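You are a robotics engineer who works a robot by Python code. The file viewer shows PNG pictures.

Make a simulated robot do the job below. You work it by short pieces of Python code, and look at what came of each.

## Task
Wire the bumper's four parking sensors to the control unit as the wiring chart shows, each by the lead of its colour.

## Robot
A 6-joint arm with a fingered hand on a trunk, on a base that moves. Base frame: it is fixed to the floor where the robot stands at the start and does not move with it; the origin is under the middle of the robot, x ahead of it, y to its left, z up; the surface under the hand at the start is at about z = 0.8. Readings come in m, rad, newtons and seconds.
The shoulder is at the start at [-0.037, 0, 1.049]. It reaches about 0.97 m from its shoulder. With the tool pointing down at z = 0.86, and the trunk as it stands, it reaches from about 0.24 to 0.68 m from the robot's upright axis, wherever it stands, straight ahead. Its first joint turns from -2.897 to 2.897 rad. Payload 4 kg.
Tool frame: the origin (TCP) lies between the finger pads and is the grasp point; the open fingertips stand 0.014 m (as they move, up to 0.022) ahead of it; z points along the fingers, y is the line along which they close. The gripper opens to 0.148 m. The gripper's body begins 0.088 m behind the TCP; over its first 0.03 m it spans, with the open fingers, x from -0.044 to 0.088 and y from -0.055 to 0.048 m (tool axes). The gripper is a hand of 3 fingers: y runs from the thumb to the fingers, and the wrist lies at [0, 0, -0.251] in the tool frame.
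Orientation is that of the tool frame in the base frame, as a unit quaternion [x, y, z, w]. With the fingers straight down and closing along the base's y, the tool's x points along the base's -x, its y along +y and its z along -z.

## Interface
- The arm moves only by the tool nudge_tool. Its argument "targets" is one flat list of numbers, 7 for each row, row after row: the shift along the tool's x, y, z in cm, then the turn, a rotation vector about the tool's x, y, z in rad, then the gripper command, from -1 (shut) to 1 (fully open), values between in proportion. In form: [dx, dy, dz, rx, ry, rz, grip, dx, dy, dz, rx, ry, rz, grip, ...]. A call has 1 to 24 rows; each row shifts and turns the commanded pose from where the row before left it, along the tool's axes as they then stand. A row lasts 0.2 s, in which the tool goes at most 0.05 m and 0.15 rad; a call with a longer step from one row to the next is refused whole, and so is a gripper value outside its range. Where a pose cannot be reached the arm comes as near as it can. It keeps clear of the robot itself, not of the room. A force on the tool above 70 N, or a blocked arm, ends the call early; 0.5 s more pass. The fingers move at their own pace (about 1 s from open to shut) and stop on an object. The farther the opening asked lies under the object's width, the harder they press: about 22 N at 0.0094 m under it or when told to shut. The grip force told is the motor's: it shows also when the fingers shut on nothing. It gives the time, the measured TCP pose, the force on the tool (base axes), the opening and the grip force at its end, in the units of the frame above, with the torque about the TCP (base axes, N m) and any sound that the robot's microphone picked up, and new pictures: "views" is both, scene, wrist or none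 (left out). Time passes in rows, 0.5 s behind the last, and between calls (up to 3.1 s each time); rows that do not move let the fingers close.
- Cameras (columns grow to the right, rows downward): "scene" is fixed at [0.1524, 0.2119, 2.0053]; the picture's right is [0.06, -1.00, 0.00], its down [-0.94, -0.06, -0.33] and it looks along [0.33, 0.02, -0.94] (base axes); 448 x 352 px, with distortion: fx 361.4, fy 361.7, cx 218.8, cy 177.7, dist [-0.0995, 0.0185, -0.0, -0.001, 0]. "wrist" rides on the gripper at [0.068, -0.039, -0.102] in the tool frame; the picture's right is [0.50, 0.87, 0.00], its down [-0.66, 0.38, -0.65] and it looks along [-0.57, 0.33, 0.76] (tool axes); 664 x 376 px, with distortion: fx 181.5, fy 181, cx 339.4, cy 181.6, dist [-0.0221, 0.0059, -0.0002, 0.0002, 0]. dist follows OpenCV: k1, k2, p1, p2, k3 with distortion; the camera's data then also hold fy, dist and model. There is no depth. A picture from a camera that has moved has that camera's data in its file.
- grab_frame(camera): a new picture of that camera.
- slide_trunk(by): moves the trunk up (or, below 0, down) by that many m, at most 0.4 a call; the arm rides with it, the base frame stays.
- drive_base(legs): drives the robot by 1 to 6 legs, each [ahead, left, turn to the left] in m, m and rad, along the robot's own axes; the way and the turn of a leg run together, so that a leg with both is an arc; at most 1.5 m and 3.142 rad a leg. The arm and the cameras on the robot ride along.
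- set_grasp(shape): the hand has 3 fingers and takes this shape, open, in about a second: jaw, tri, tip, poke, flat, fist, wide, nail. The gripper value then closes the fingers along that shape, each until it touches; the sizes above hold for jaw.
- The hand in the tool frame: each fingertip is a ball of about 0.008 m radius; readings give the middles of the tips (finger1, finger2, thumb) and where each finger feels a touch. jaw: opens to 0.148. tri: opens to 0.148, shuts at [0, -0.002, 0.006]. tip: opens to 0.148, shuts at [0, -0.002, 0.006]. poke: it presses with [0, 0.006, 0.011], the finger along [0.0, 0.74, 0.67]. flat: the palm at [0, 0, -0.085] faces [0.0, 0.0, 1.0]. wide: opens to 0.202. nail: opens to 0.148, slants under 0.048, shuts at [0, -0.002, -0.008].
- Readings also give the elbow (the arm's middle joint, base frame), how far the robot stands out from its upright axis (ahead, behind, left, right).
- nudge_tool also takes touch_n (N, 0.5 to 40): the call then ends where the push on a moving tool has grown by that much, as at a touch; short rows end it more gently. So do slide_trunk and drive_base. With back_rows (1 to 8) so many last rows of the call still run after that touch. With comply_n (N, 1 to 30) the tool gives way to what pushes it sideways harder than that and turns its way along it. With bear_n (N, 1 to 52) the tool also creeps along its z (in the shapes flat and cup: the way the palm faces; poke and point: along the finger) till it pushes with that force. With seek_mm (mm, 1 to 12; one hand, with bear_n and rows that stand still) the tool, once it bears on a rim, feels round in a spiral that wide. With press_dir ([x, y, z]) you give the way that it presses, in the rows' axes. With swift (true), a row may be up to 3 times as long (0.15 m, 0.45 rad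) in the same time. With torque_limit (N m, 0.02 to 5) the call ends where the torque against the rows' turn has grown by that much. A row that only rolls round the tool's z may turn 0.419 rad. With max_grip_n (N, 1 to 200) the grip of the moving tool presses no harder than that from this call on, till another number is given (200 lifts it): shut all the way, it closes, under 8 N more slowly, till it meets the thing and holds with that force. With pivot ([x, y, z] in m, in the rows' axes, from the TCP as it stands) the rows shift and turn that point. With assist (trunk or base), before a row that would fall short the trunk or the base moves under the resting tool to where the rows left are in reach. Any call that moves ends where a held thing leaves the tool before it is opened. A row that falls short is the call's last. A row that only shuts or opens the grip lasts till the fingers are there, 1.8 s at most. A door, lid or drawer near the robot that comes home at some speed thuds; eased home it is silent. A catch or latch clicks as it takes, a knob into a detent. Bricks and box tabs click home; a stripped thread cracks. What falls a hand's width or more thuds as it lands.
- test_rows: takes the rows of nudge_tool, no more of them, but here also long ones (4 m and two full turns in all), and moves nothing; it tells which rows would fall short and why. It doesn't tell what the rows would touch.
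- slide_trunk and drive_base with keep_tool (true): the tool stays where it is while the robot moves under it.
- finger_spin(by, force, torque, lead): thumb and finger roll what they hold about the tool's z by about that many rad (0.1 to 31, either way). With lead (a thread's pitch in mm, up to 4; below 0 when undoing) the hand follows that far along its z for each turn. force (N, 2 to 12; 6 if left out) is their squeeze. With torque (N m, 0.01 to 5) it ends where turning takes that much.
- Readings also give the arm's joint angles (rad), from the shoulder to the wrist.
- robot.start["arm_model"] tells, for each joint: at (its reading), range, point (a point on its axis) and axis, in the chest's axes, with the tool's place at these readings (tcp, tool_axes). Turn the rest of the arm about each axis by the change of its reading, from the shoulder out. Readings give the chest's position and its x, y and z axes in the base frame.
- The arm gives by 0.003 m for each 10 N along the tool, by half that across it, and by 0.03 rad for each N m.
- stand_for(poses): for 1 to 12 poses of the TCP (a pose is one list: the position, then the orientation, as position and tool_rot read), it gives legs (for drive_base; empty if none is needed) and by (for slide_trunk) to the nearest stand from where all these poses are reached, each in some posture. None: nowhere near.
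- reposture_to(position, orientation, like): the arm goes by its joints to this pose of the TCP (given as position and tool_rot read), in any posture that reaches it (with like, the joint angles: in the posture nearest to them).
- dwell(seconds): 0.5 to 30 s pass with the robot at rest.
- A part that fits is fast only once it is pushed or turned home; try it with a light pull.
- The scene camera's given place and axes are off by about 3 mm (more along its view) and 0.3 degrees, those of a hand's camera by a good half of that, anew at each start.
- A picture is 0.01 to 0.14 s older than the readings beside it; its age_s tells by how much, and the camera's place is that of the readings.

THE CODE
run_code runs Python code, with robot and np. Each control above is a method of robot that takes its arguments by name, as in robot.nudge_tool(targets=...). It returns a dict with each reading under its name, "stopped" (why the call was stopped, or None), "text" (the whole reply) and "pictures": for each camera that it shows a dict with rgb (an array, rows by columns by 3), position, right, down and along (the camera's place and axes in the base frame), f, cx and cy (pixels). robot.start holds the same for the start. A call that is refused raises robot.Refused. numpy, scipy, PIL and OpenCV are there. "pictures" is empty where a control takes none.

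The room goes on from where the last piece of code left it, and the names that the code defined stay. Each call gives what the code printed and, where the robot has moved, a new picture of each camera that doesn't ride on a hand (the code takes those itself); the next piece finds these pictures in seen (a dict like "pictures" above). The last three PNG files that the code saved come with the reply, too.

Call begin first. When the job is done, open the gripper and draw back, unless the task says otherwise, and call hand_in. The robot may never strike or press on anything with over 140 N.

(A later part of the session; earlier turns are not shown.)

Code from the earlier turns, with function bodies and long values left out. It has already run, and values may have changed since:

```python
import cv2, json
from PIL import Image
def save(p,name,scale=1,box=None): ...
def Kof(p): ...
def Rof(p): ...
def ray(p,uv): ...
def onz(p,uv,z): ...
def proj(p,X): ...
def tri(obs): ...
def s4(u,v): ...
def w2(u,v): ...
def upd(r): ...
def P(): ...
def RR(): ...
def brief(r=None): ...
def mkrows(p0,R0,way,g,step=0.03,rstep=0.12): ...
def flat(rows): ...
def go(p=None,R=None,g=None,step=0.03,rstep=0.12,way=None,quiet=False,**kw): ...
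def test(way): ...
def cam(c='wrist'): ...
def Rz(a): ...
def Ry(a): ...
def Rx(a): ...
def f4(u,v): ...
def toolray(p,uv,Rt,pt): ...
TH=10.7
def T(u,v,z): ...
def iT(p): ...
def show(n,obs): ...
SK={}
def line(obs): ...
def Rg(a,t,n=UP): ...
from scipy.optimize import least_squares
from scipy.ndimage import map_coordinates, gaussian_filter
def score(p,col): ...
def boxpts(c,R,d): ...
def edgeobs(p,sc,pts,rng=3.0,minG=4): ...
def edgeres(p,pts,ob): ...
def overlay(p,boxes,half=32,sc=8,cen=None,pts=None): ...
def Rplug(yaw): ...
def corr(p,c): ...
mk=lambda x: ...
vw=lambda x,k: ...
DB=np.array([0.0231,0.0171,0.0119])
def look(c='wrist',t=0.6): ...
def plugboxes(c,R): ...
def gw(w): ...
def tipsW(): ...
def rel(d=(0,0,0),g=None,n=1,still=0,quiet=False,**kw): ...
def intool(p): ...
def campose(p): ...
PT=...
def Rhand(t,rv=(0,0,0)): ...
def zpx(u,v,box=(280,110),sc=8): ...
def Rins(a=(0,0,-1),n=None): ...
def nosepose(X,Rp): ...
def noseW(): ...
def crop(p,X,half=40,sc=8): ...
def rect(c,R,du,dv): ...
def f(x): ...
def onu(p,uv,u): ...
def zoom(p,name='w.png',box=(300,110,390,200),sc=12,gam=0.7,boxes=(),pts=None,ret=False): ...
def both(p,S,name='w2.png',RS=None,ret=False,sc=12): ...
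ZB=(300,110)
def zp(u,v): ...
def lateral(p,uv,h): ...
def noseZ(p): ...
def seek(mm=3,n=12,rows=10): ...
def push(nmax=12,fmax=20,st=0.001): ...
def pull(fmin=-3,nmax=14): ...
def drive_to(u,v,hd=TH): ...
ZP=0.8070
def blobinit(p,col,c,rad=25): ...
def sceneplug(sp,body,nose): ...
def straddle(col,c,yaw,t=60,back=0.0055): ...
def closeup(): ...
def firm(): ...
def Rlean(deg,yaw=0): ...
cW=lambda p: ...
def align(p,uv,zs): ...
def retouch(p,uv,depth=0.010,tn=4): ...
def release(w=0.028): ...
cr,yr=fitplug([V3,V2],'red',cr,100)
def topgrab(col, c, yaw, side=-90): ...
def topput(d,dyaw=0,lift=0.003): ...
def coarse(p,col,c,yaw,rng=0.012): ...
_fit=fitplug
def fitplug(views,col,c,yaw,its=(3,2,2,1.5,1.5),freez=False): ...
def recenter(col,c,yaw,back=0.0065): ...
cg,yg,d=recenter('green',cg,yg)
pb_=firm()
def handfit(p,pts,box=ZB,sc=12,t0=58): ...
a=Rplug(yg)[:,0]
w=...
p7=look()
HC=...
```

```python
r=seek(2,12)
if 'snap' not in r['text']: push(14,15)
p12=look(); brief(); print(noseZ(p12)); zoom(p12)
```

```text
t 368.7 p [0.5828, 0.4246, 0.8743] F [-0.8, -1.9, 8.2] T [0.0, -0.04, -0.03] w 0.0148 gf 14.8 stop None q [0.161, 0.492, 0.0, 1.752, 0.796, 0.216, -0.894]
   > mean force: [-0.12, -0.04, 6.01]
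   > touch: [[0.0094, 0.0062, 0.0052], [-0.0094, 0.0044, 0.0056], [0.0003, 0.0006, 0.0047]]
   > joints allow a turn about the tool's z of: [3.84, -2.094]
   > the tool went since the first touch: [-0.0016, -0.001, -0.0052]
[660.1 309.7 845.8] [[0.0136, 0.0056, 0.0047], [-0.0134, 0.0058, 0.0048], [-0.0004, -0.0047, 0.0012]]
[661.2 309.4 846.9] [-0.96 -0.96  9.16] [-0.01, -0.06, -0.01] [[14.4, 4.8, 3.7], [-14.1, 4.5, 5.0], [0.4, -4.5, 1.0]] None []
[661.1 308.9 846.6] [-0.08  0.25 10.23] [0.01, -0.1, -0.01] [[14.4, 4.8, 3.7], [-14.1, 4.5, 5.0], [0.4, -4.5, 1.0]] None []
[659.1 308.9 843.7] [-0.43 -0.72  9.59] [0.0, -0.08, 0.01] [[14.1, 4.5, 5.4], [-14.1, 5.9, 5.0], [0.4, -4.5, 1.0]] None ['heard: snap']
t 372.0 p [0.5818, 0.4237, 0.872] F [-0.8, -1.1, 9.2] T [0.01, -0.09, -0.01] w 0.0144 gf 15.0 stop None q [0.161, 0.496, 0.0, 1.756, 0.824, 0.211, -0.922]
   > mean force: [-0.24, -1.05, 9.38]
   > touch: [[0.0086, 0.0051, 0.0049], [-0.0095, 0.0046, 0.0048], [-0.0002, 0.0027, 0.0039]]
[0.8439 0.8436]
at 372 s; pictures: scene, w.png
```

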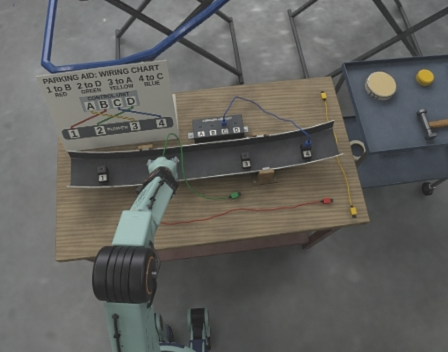

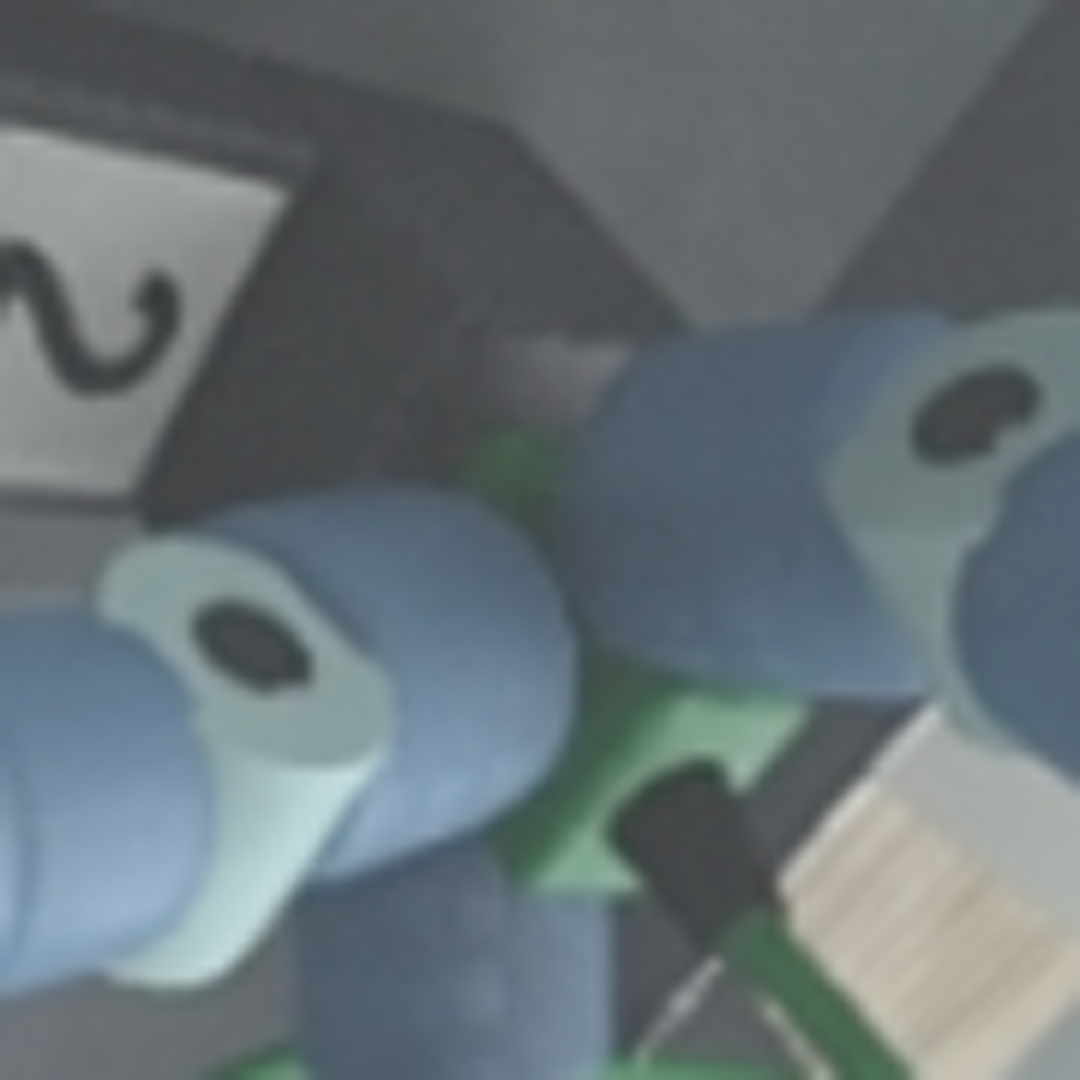

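```python
push(1,15); pull(-2.5,12)
release()
p15=look(); save(p15,'w2.png',2)
a=Rplug(yr)[:,0]
w=[(T(0.52,0.38,1.0),Rlean(5,-30)),(T(0.48,0.45,0.93),Rg(a,15)),(cr+[0,0,0.05]-0.008*a,Rg(a,35))]
print(test(w)); go(way=w,g=gw(0.06))
p=look(); cr=blobinit(p,'red',cr); cr,yr=fitplug([p],'red',cr,yr); save(p,'w.png',2)
```

```text
[660.2 308.9 842.9] [-0.83 -0.01 10.79] [0.01, -0.04, 0.0] [[13.9, 6.4, 5.9], [-13.6, 4.3, 4.8], [0.3, -2.7, 0.1]] None []
[660.  308.7 842.9] [0.33 0.72 9.4 ] None []
[660.1 308.7 843. ] [0.39 0.58 9.87] None []
[660.  308.7 843.1] [0.29 1.34 7.84] None []
[658.8 308.8 844.5] [0.27 0.79 5.42] None []
[658.7 308.9 844.7] [0.66 0.63 3.27] None []
[658.7 309.1 845. ] [ 0.37 -1.66  1.18] None []
[660.5 309.4 843.9] [-1.02 -1.03  1.03] None []
[660.5 309.3 844.2] [-0.8  -0.34 -1.99] None []
[660.6 310.5 845.2] [-0.08 -0.32 -4.36] None []
t 386.9 p [0.5235, 0.4131, 0.9433] F [-0.5, 0.1, -0.3] T [-0.01, -0.02, -0.01] w 0.0273 gf 0.1 stop None q [0.187, 0.25, 0.0, 1.939, 0.682, 0.276, -0.792]
   > joints allow a turn about the tool's z of: [3.84, -2.269]
   tips [[0.0184, 0.0109, 0.0064], [-0.0201, 0.0113, 0.0059], [0.0006, -0.0221, 0.0057]]
every row is in reach
fingertips at the last pose, as now bent (base frame): [[0.404, 0.539, 0.846], [0.365, 0.533, 0.846], [0.381, 0.563, 0.865]]
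t 391.7 p [0.3848, 0.5423, 0.8565] F [-0.2, 0.3, -0.7] T [0.0, 0.0, 0.01] w 0.0598 gf 0.0 stop None q [0.131, 0.454, 0.0, 1.923, 0.873, 0.876, 0.799]
   > joints allow a turn about the tool's z of: [2.094, -3.665]
   err mm [-0.7  1.4 -0.5] deg [-0.1   0.06  0.01]
plug [0.4791 0.4679 0.807 ] yaw(table) 88.2 n 81 rms 0.29
at 392 s; pictures: scene, w2.png, w.png
```

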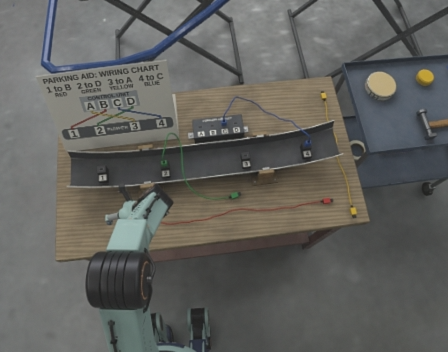

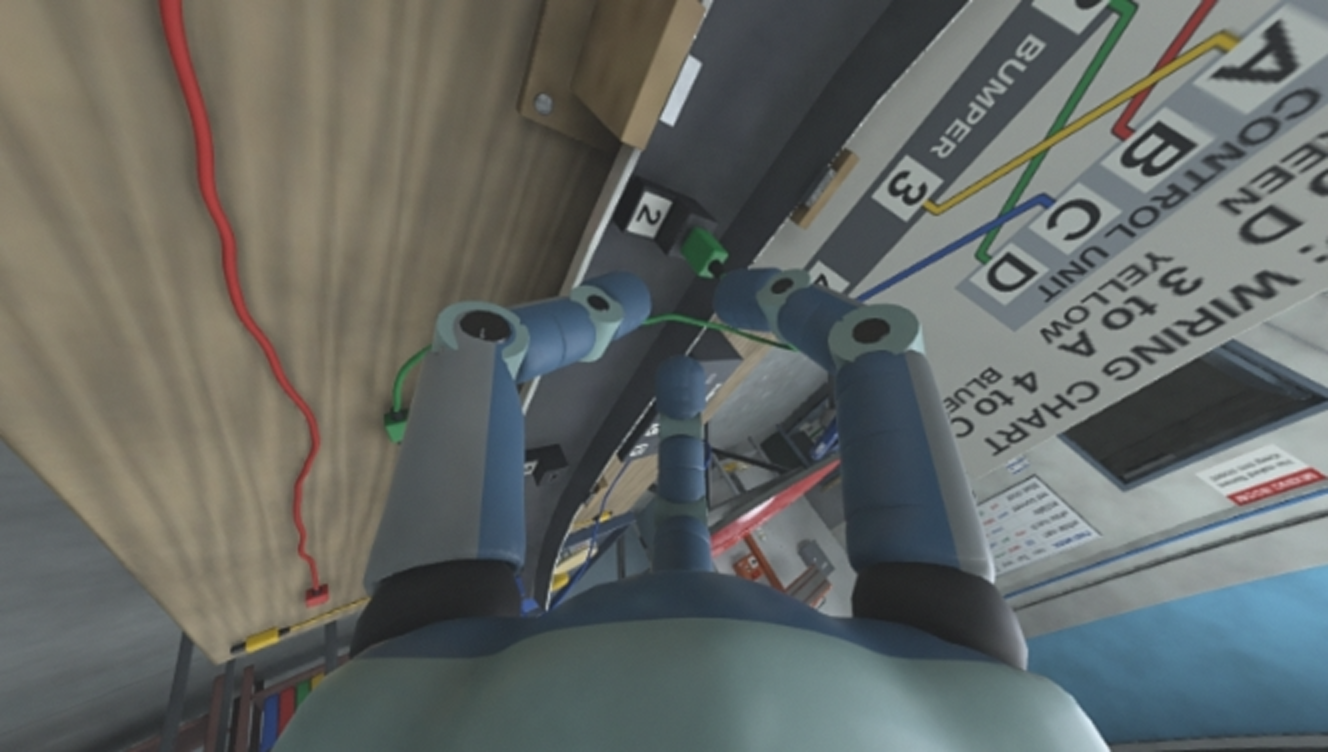

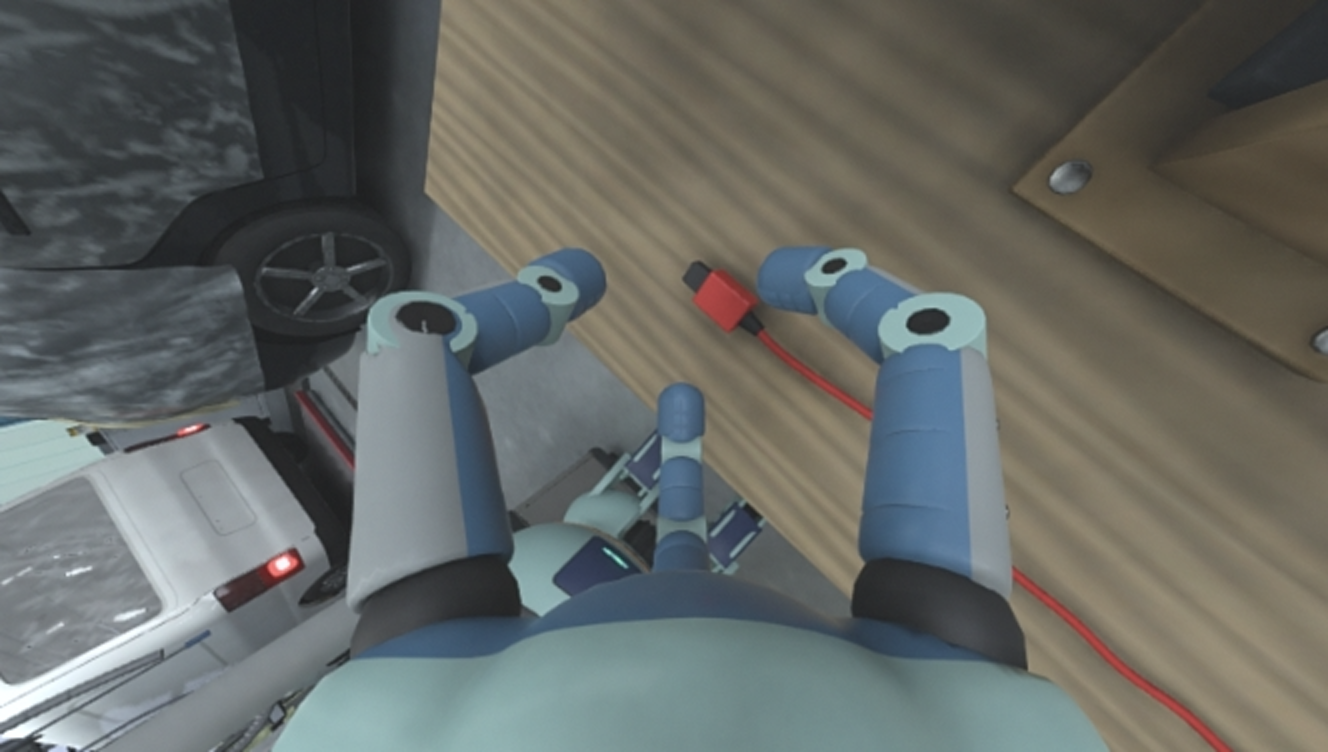

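```python
res=straddle('red',cr,yr)
```

```text
plug [0.4738 0.4726 0.807 ] yaw(table) 89.1 n 22 rms 0.31
plug [0.4675 0.4736 0.807 ] yaw(table) 89.6 n 29 rms 0.51
correction [ -5.8022   1.8085 -15.4237]
t 399.8 p [0.3731, 0.5471, 0.8213] F [-0.6, 0.4, 4.2] T [0.04, 0.03, -0.01] w 0.0332 gf 0.1 stop None q [0.262, 0.723, 0.0, 1.864, 1.164, 1.216, 0.382]
   > mean force: [0.35, 0.47, 3.8]
   > touch: [[0.0224, 0.0189, 0.0109], [-0.0241, 0.0193, 0.0115], -]
[0.8073 0.8076 0.8387]
plug [0.4661 0.4746 0.807 ] yaw(table) 89.1 n 42 rms 0.49
tips in plug frame [[ -7.8 -23.    1. ]
 [ -8.7  18.8   1.3]
 [  9.3  -2.1  32.3]]
at 400 s; pictures: scene, w.png
```

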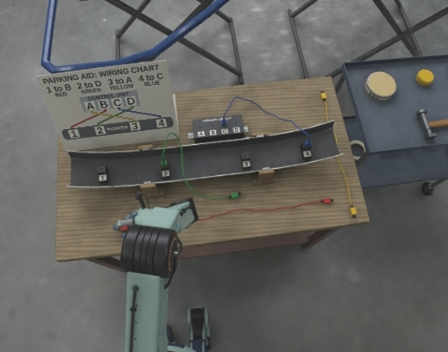

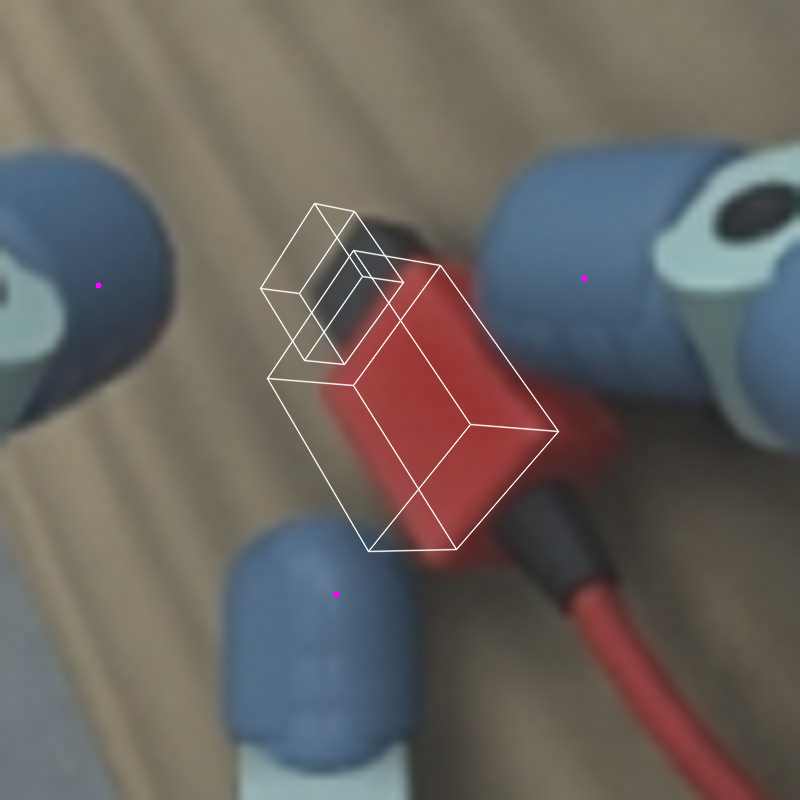

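```python
p=look()
c0=coarse(p,'red',res[0],res[1]); print(iT(c0), straddle.__globals__ is globals(), straddle.__globals__['fitplug'] is fitplug, nosepose.__globals__['HC'], HC)
c1,y1=_fit([p],'red',c0,res[1],(2,2,1.5,1.5))
Image.fromarray(np.hstack([overlay(p,plugboxes(c0,Rplug(res[1])),half=45,sc=7),overlay(p,plugboxes(c1,Rplug(y1)),half=45,sc=7)])).save('w.png')
```

```text
[0.4677 0.4722 0.807 ] True True [0.     0.0033 0.0092] [0.     0.0033 0.0092]
plug [0.4663 0.4741 0.807 ] yaw(table) 88.9 n 41 rms 0.67
at 400 s; pictures: scene, w.png
```

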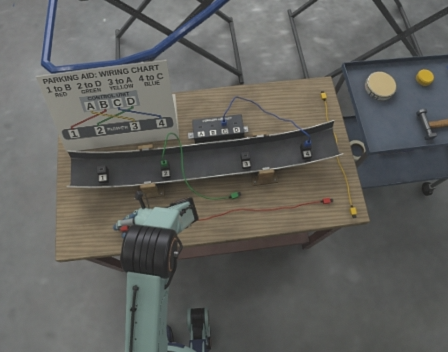

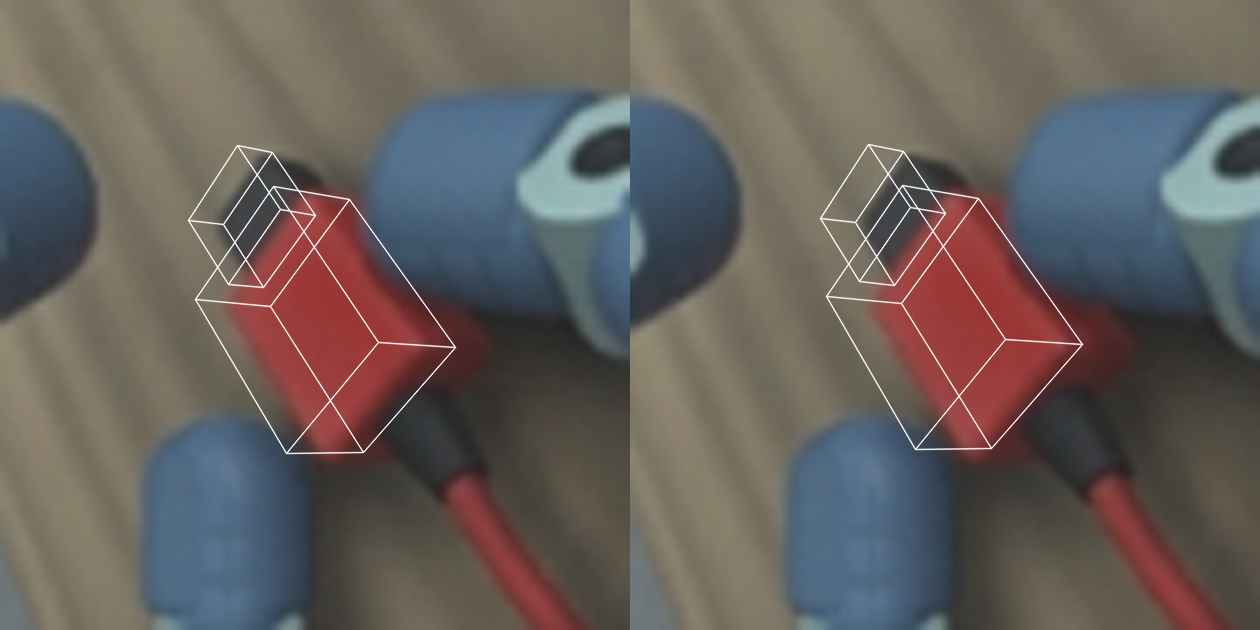

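```python
def classes(p,col):
    im=gaussian_filter(p['rgb'].astype(float),(0.6,0.6,0));r,g,b=im[...,0],im[...,1],im[...,2];s=r+g+b+30
    if col=='red': pl=(r-g)/s>0.10
    if col=='green': pl=(g-(r+b)/2)/s>0.075
    if col=='blue': pl=((b-g)/s>0.13)
    if col=='yellow': pl=((r+g)/2-b)/s>0.19
    wood=((r-b)/s>0.035)&((r-b)/s<0.16)&(np.abs(r-g)/s<0.065)&~pl
    return pl,wood
def coarse(p,col,c,yaw,rng=0.012):
    pl,wood=classes(p,col); uv=proj(p,c)[0].astype(int); x0,y0=uv-60
    m=cv2.copyMakeBorder(pl.astype(np.float32)-wood.astype(np.float32),100,100,100,100,0)[y0+100:y0+220,x0+100:x0+220]
    best=(-1e9,c)
    for dx in np.arange(-rng,rng+1e-6,0.001):
        for dy in np.arange(-rng,rng+1e-6,0.001):
            cc=c+[dx,dy,0];q=proj(p,boxpts(cc,Rplug(yaw),DB))-[x0,y0]
            k=np.zeros((120,120),np.uint8);cv2.fillConvexPoly(k,np.round(cv2.convexHull(q.astype(np.float32))[:,0]*16).astype(np.int32),1,8,4)
            v=m[k>0].sum()
            if v>best[0]: best=(v,cc)
    return best[1]
def fitplug(views,col,c,yaw,its=(2.5,2,1.5,1.5),freez=False):
    p=views[0];c=coarse(p,col,np.array(c),yaw);sc=score(p,col);pl,wood=classes(p,col);x=np.r_[c[:2],yaw];x0=x.copy()
    mk=lambda x:boxpts(np.r_[x[:2],ZP],Rplug(x[2]),DB)
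    at=lambda m,q:m[int(np.clip(round(q[1]),0,m.shape[0]-1)),int(np.clip(round(q[0]),0,m.shape[1]-1))]
    for rg in its:
        ob=[o for o in edgeobs(p,sc,mk(x),rg) if at(wood,o[2]+3*o[3]) and at(pl,o[2]-2*o[3])]
        f=lambda x:np.r_[edgeres(p,mk(x),ob),(x[:2]-x0[:2])/0.002,(x[2]-x0[2])/4]
        r=least_squares(f,x,loss='soft_l1',f_scale=.5,x_scale=[1e-3]*2+[1]);x=r.x
    c=np.r_[x[:2],ZP];print('plug',iT(c),'yaw(table)',round(x[2]-TH,1),'n',len(ob),'rms',round(np.std(r.fun),2))
    return c,x[2]
cr,yr,d=recenter('red',T(0.475,0.469,ZP),res[1]); print(iT(d))
rel([0,0,0.003],quiet=True); rel(d,n=2,still=1,quiet=True); rel([0,0,-0.006],n=6,touch_n=3)
cr,yr,d=recenter('red',cr,yr); print(iT(d))
```

```text
plug [0.4711 0.4681 0.807 ] yaw(table) 91.5 n 39 rms 0.2
tips in plug frame [[ -2.1 -17.7   1.2]
 [ -1.2  24.1   1.5]
 [ 15.8   2.4  32.5]]
[ 0.0033 -0.0047  0.    ]
t 404.0 p [0.3768, 0.5449, 0.8226] F [0.4, 0.0, 2.5] T [0.01, 0.02, 0.01] w 0.0334 gf 0.1 stop stopped in row 5: the force on the tool changed by as much as was asked; the commanded pose now lies on the row's line, as far along as the tool got q [0.269, 0.73, 0.0, 1.85, 1.155, 1.223, 0.389]
   > touch: [[0.024, 0.0183, 0.0112], [-0.0238, 0.0193, 0.0115], -]
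   > joints allow a turn about the tool's z of: [2.618, -3.316]
   > stopped in row 5: the force on the tool changed by as much as was asked; the commanded pose now lies on the row's line, as far along as the tool got
   tips [[0.0209, 0.011, 0.006], [-0.0208, 0.0127, 0.0055], [0.0005, -0.0232, 0.0055]]
plug [0.4705 0.4684 0.807 ] yaw(table) 91.4 n 39 rms 0.15
tips in plug frame [[ -6.5 -20.8   1.3]
 [ -5.7  21.6   1.4]
 [ 11.4  -0.4  32.5]]
[ 0.0004 -0.0004  0.    ]
at 405 s; pictures: scene, w.png
```

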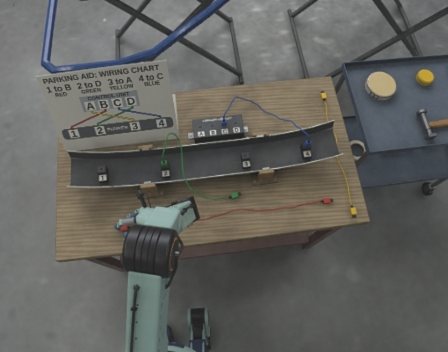

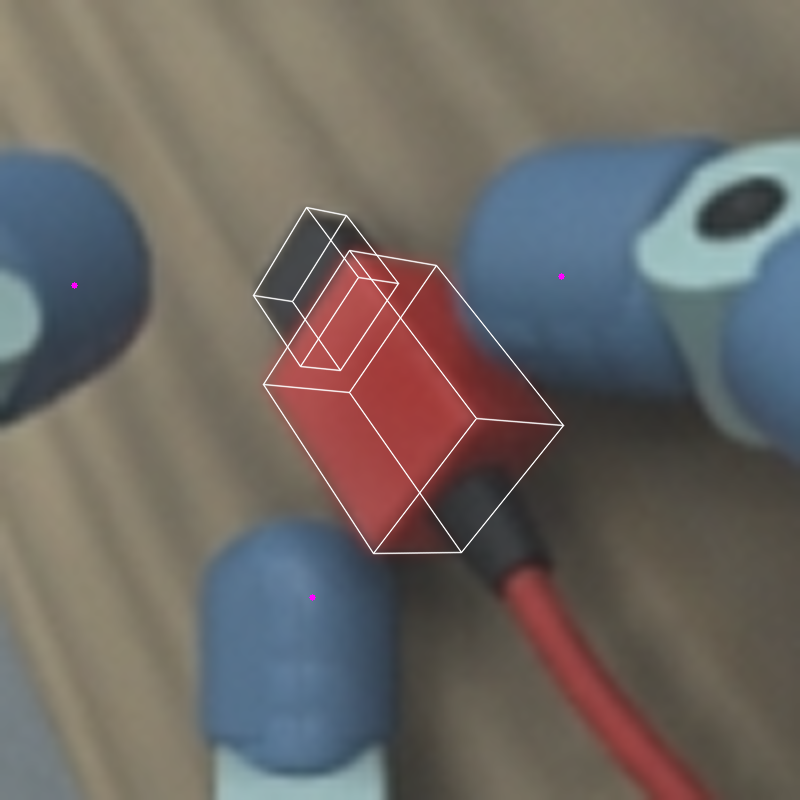

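```python
pa=closeup()
rel(g=gw(0.009),n=1,still=4,max_grip_n=15,quiet=True)
pb_=firm(); zoom(pb_)
```

```text
t 405.8 p [0.377, 0.5441, 0.8199] F [-0.1, 0.1, 3.9] T [-0.03, 0.01, 0.01] w 0.0241 gf 0.1 stop None q [0.269, 0.733, 0.0, 1.845, 1.155, 1.223, 0.389]
   > mean force: [-0.64, 0.1, 0.76]
   > touch: [[0.0209, 0.0164, 0.0114], [-0.0208, 0.0173, 0.0108], -]
   > joints allow a turn about the tool's z of: [2.618, -3.316]
   tips [[0.0183, 0.0097, 0.0065], [-0.0178, 0.0101, 0.0062], [-0.0001, -0.0194, 0.0064]]
t 407.2 p [0.3765, 0.5451, 0.8193] F [-0.1, 1.3, 3.8] T [0.0, 0.0, 0.04] w 0.0177 gf 0.1 stop None q [0.267, 0.735, 0.0, 1.845, 1.159, 1.222, 0.387]
   > mean force: [0.11, 0.4, 1.41]
   > touch: [[0.0141, 0.0114, 0.0085], [-0.0152, 0.0129, 0.0097], -]
   > joints allow a turn about the tool's z of: [2.618, -3.316]
   tips [[0.0161, 0.0076, 0.0074], [-0.0159, 0.0088, 0.0072], [0.0002, -0.0166, 0.0059]]
t 414.7 p [0.3761, 0.5445, 0.8256] F [-0.4, 0.4, -0.3] T [0.02, -0.01, 0.0] w 0.0155 gf 15.1 stop None q [0.267, 0.719, 0.0, 1.852, 1.154, 1.227, 0.4]
   > mean force: [-0.09, -0.01, -0.09]
   > touch: [[0.009, 0.0041, 0.0051], [-0.0093, 0.0038, 0.0042], [-0.0004, 0.0003, 0.0037]]
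[[ 0.0134  0.0041  0.0053]
 [-0.014   0.0035  0.0053]
 [ 0.     -0.0061  0.0006]]
at 415 s; pictures: scene, w.png
```

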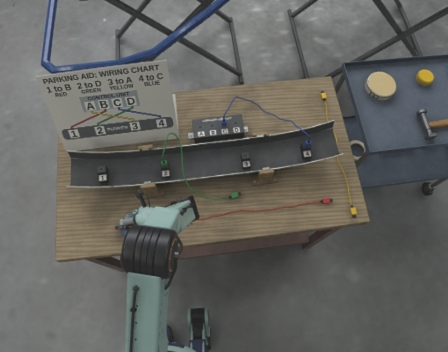

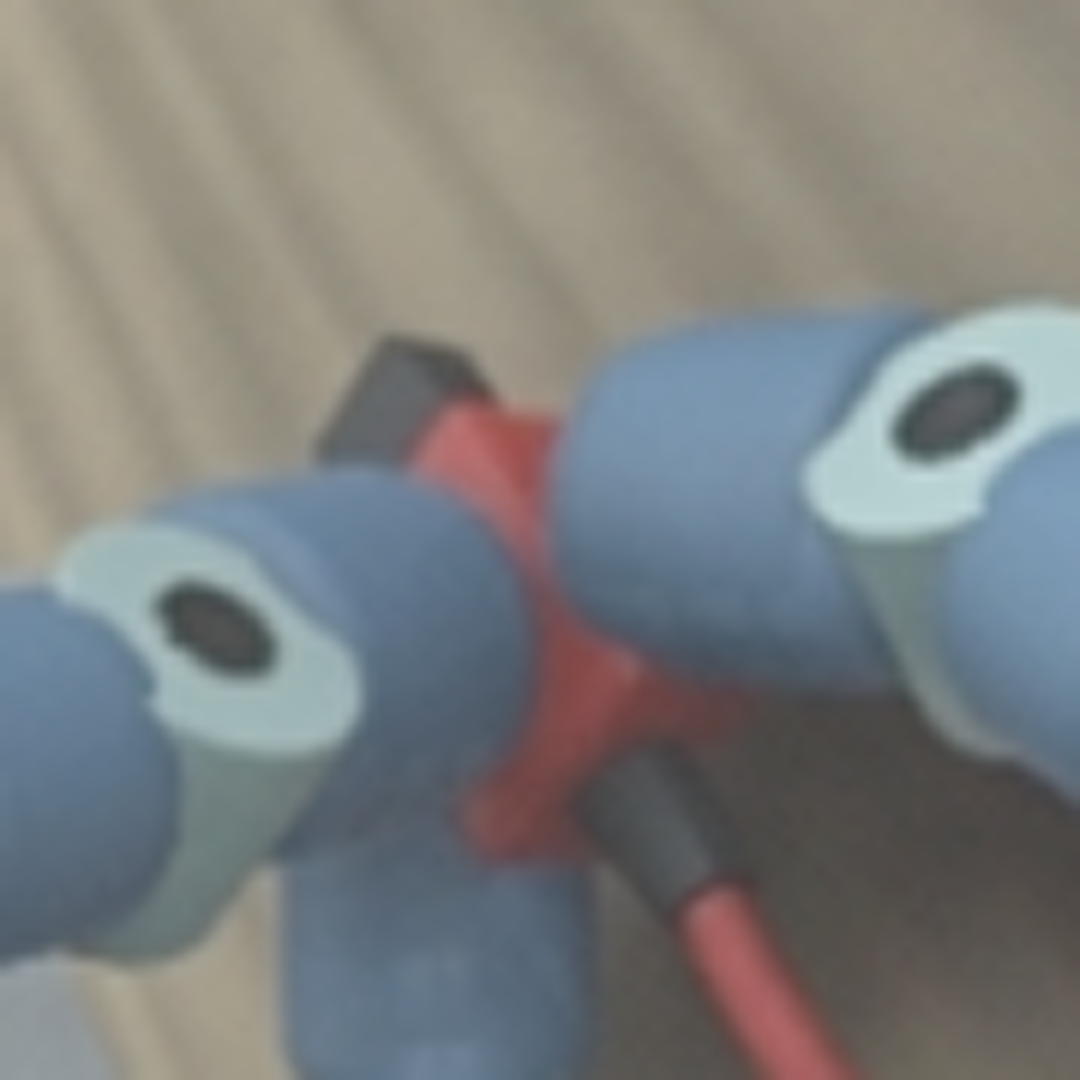

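```python
HC,HRm=handfit(pb_,{'rtf':(488,865),'rtn':(635,672),'rbn':(765,690),'ftn':(452,398),'ntn':(388,333),'nbn':(462,347),'ntf':(316,450),'boot':(712,900)})
a=Rplug(yr)[:,0]
w=[(T(0.45,0.55,0.88),Rg(a,50)),(T(0.44,0.68,0.93),Rg(a,35))]
w2_=[(T(0.50,0.60,1.0),Rlean(5,-50)),(T(0.60,0.54,1.02),Rlean(25,-5)),nosepose(SK['1']+[0,0,0.06],Rins()),nosepose(SK['1']+[0,0,0.03],Rins())]
print(test(w+w2_))
go(way=w,step=0.015,rstep=0.1)
go(way=w2_,step=0.015,rstep=0.1)
go(*nosepose(SK['1']+[0,0,0.014],Rins()),step=0.006)
p7=look(); print(noseZ(p7)); zoom(p7)
```

```text
center [-0.1914  3.237  10.4349] t 58.6206565237811 roll,yaw deg [-0.1835 -0.4452] res [-0.5  0.5  0.2 -0.   0.6 -0.6  0.3  0.3  1.1 -0.9 -0.7 -1.2 -0.4  1.8
 -0.5 -0.4 -0.1 -0.1 -0.3  0.2]
pinch in plug [-4.7  0.1  2.2] thumb [-3.5 -0.3 13.1]
every row is in reach
fingertips at the last pose, as now bent (base frame): [[0.551, 0.645, 0.941], [0.556, 0.618, 0.941], [0.543, 0.629, 0.939]]
t 418.6 p [0.3084, 0.7506, 0.9298] F [0.0, 0.0, 0.0] T [-0.04, -0.01, -0.01] w 0.0157 gf 15.0 stop None q [-0.361, 0.312, 0.0, 1.915, 0.831, 0.723, 1.262]
   > touch: [[0.0098, 0.0037, 0.0038], [-0.0091, 0.0037, 0.0058], [-0.0003, -0.0008, 0.0052]]
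   > joints allow a turn about the tool's z of: [1.745, -4.189]
   err mm [ 2.3  0.7 -0.2] deg [-0.27  0.28 -0.13]
t 425.0 p [0.5459, 0.6284, 0.9437] F [-0.4, -0.4, -0.2] T [0.01, 0.0, 0.0] w 0.0146 gf 14.6 stop None q [-0.281, 0.417, 0.0, 1.644, -0.496, 0.414, 0.667]
   > touch: [[0.0081, 0.0037, 0.0046], [-0.0095, 0.0038, 0.0047], [0.0001, -0.0012, 0.0063]]
   > joints allow a turn about the tool's z of: [2.269, -3.665]
   err mm [-0.2 -2.3  0.7] deg [ 0.06 -0.4  -0.01]
t 426.1 p [0.5441, 0.6315, 0.9281] F [0.6, 0.1, -0.1] T [0.0, -0.02, 0.01] w 0.0167 gf 14.8 stop None q [-0.284, 0.443, 0.0, 1.646, -0.515, 0.396, 0.693]
   > touch: [[0.0092, 0.0045, 0.0047], [-0.009, 0.0041, 0.0043], [0.0004, -0.001, 0.005]]
   > joints allow a turn about the tool's z of: [2.269, -3.665]
   err mm [-2.   0.8  1.1] deg [-0.14  0.1  -0.06]
[0.8996 0.8982]
at 427 s; pictures: scene, w.png
```

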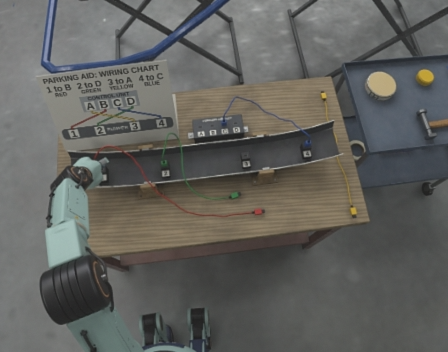

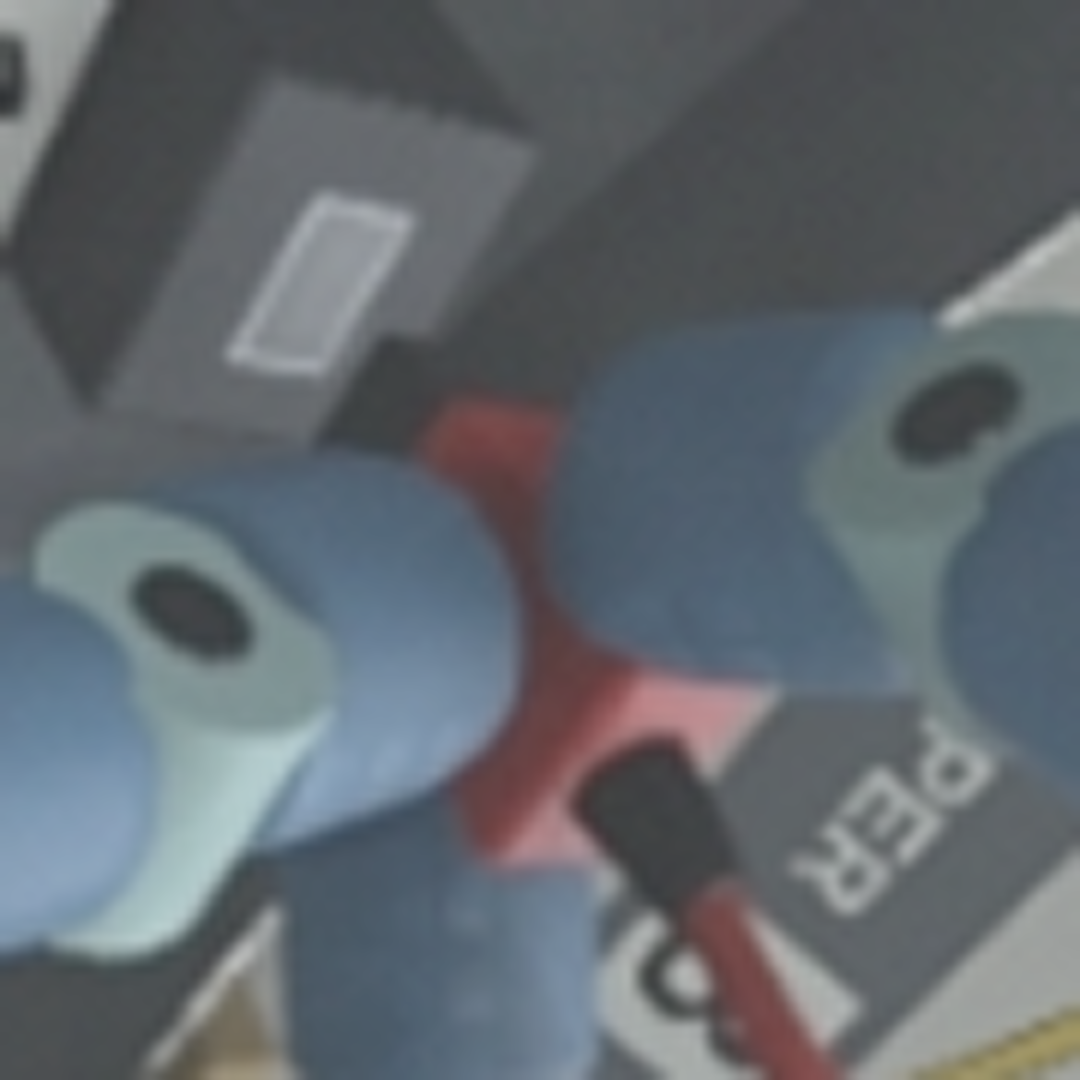

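```python
HC,HRm=handfit(p7,{'rtf':(482,865),'rtn':(632,672),'rbn':(765,690),'ftn':(450,398),'ntn':(385,335),'ntf':(314,450),'boot':(710,898)})
p9=align(p7,(320,285),SK['1'][2]-0.0005)
```

```text
center [-0.1346  3.0077 10.3574] t 58.17980575927112 roll,yaw deg [-0.5849 -0.612 ] res [-0.   0.5  0.2 -0.   0.4 -0.7 -0.1  0.1  0.8 -1.6 -0.7  1.5 -0.4 -0.2
 -0.2 -0.3 -0.4  0. ]
pinch in plug [-5.8 -0.1  2.5] thumb [-1.8  0.5 12.4]
h 0.016091885517411808 lateral [ 4.532  -2.2481  0.    ] turn [-0.4635 -0.4429  0.2047]
t 430.2 p [0.5493, 0.6305, 0.9142] F [-0.5, 0.5, 1.1] T [0.0, 0.03, 0.0] w 0.0167 gf 14.4 stop None q [-0.279, 0.471, 0.0, 1.644, -0.569, 0.37, 0.75]
   > mean force: [0.26, -0.23, 0.46]
   > touch: [[0.0091, 0.0035, 0.0039], [-0.0093, 0.0041, 0.0052], [0.0, -0.0018, 0.0054]]
[0.8845 0.8844]
at 430 s; pictures: scene, w.png
```

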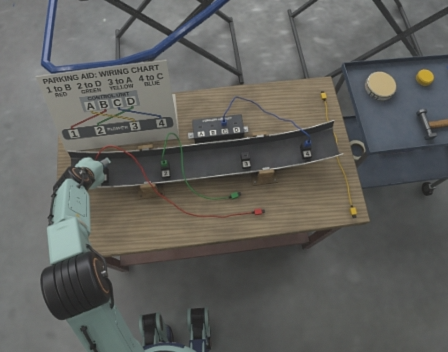

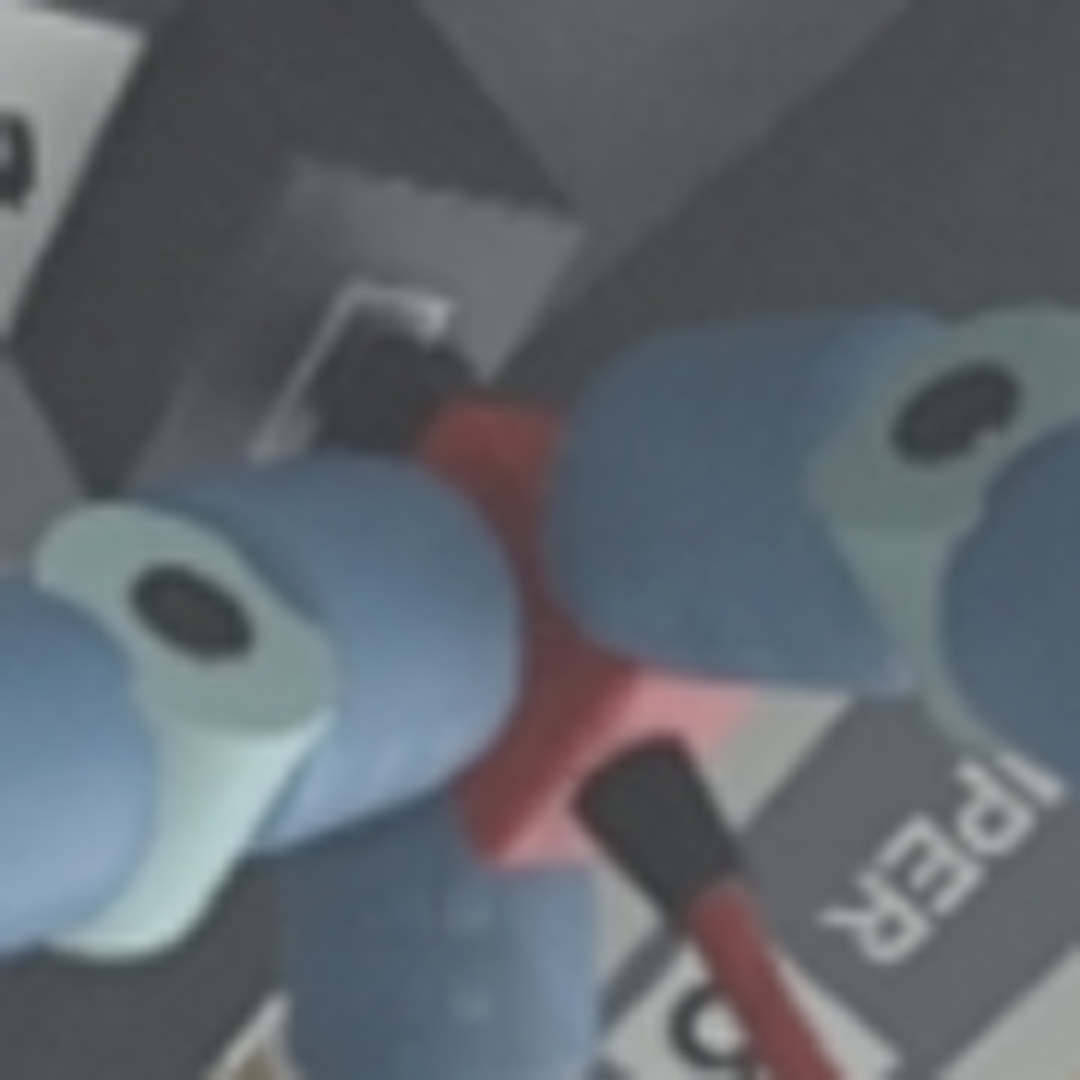

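```python
p10=retouch(p9,(351,379),tn=3)
```

```text
lateral [-3.2738  1.1884  0.    ]
t 433.7 p [0.5457, 0.6302, 0.9142] F [-0.3, 0.1, 0.1] T [-0.02, -0.02, 0.03] w 0.0152 gf 14.8 stop None q [-0.283, 0.464, 0.0, 1.66, -0.586, 0.365, 0.77]
   > mean force: [-0.15, -0.22, 1.24]
   > touch: [[0.0094, 0.0042, 0.0041], [-0.0097, 0.0042, 0.0043], [0.0007, -0.0009, 0.0055]]
[0.8841 0.8844]
at 434 s; pictures: scene, w.png
```

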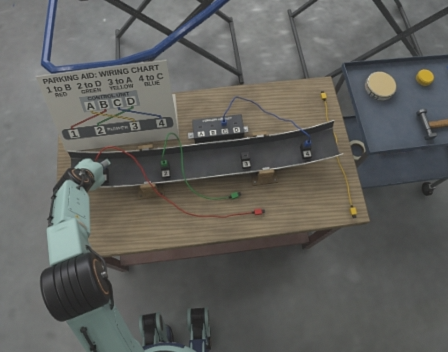

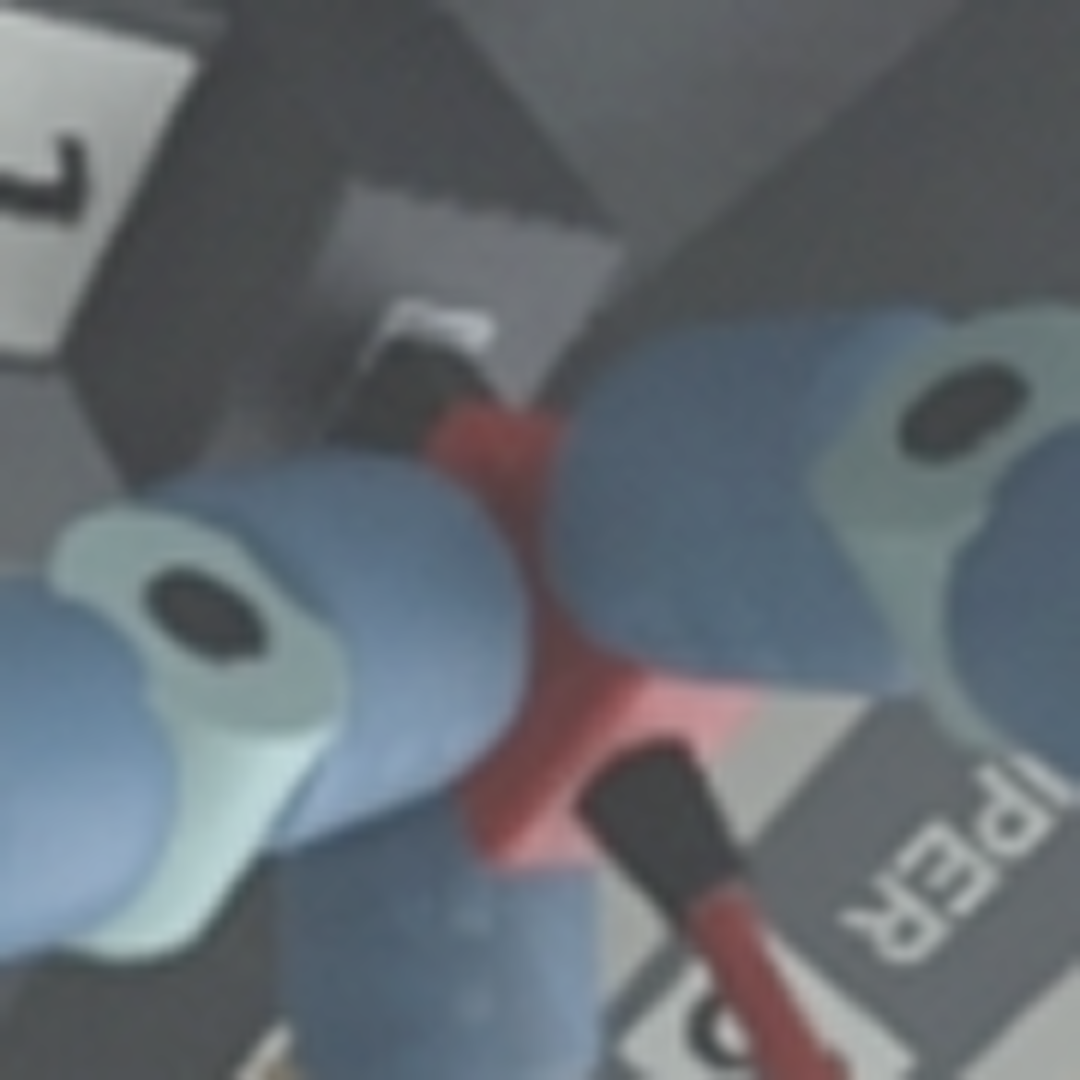

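```python
p10=retouch(p10,(397,394),tn=3); zoom(p10,'w2.png')
r=seek(3,12)
if 'snap' not in r['text'] and noseW()[2]<0.881: push(14,15)
p12=look(); brief(); print(noseZ(p12)); zoom(p12)
```

```text
lateral [ 1.0762  0.5311 -0.    ]
t 437.6 p [0.5479, 0.6326, 0.9148] F [0.3, -0.2, 1.0] T [-0.01, 0.01, 0.02] w 0.0163 gf 15.0 stop None q [-0.284, 0.468, 0.0, 1.651, -0.583, 0.367, 0.768]
   > mean force: [-0.14, -0.53, 1.26]
   > touch: [[0.0092, 0.0037, 0.0039], [-0.0097, 0.0037, 0.005], [0.0007, -0.0009, 0.0046]]
[0.8843 0.885 ]
t 442.4 p [0.5463, 0.6319, 0.9062] F [-0.7, -0.4, 1.5] T [-0.01, 0.0, 0.0] w 0.0163 gf 14.8 stop stopped in row 10: it sank and bears again, or is held from two sides; the commanded pose is now the measured one q [-0.286, 0.473, 0.0, 1.681, -0.691, 0.326, 0.876]
   > mean force: [-0.63, -0.46, 6.35]
   > touch: [[0.0086, 0.0048, 0.0043], [-0.0094, 0.005, 0.0038], [-0.0005, -0.001, 0.0048]]
   > joints allow a turn about the tool's z of: [2.094, -3.84]
   > the tool went since the first touch: [-0.0008, -0.0005, -0.007]
   > stopped in row 10: it sank and bears again, or is held from two sides; the commanded pose is now the measured one
[662.8 519.3 876.6] [[0.0134, 0.0057, 0.0034], [-0.0137, 0.0045, 0.004], [0.0008, -0.0066, 0.0014]]
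[662.6 519.3 876.3] [0.03 0.33 4.45] [0.02, -0.01, -0.02] [[13.4, 5.7, 3.4], [-13.7, 4.5, 4.0], [0.9, -6.3, 1.7]] None []
[661.9 519.4 875.2] [-0.41 -0.07  6.44] [-0.02, -0.02, 0.03] [[13.4, 5.7, 3.4], [-13.7, 4.5, 4.0], [-0.2, -5.1, 0.9]] None []
[661.6 519.5 874.8] [-0.28 -0.83  8.32] [0.02, -0.08, 0.0] [[13.4, 5.7, 3.4], [-13.7, 4.5, 4.0], [-0.2, -5.1, 0.9]] None []
[661.8 519.7 874.8] [ 0.61 -0.49  8.75] [0.01, -0.02, 0.02] [[14.3, 4.6, 4.2], [-14.3, 3.7, 4.3], [-0.8, -5.1, 0.7]] None []
[662.8 519.3 876.1] [-0.94 -0.81  8.92] [0.01, -0.04, -0.01] [[14.3, 4.6, 4.2], [-14.3, 3.7, 4.3], [-0.8, -5.1, 0.7]] None []
[662.7 520.4 874.7] [-1.6  -0.46  8.67] [0.04, -0.02, -0.02] [[13.7, 4.8, 4.3], [-14.3, 3.7, 4.3], [-0.8, -5.1, 0.7]] None []
[661.8 519.2 873.1] [-0.77 -0.6   9.26] [-0.02, -0.05, 0.0] [[13.7, 4.8, 4.3], [-13.6, 5.2, 4.0], [-0.8, -5.1, 0.7]] None ['heard: snap']
t 450.7 p [0.5453, 0.6316, 0.9026] F [-0.8, -2.1, 9.3] T [-0.04, -0.03, 0.0] w 0.017 gf 14.7 stop None q [-0.286, 0.478, 0.0, 1.688, -0.723, 0.314, 0.909]
   > mean force: [-0.67, -1.24, 8.62]
   > touch: [[0.0089, 0.0055, 0.0044], [-0.0088, 0.0049, 0.0037], [-0.0008, 0.0007, 0.0043]]
[0.8729 0.8731]
at 451 s; pictures: scene, w2.png, w.png
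```

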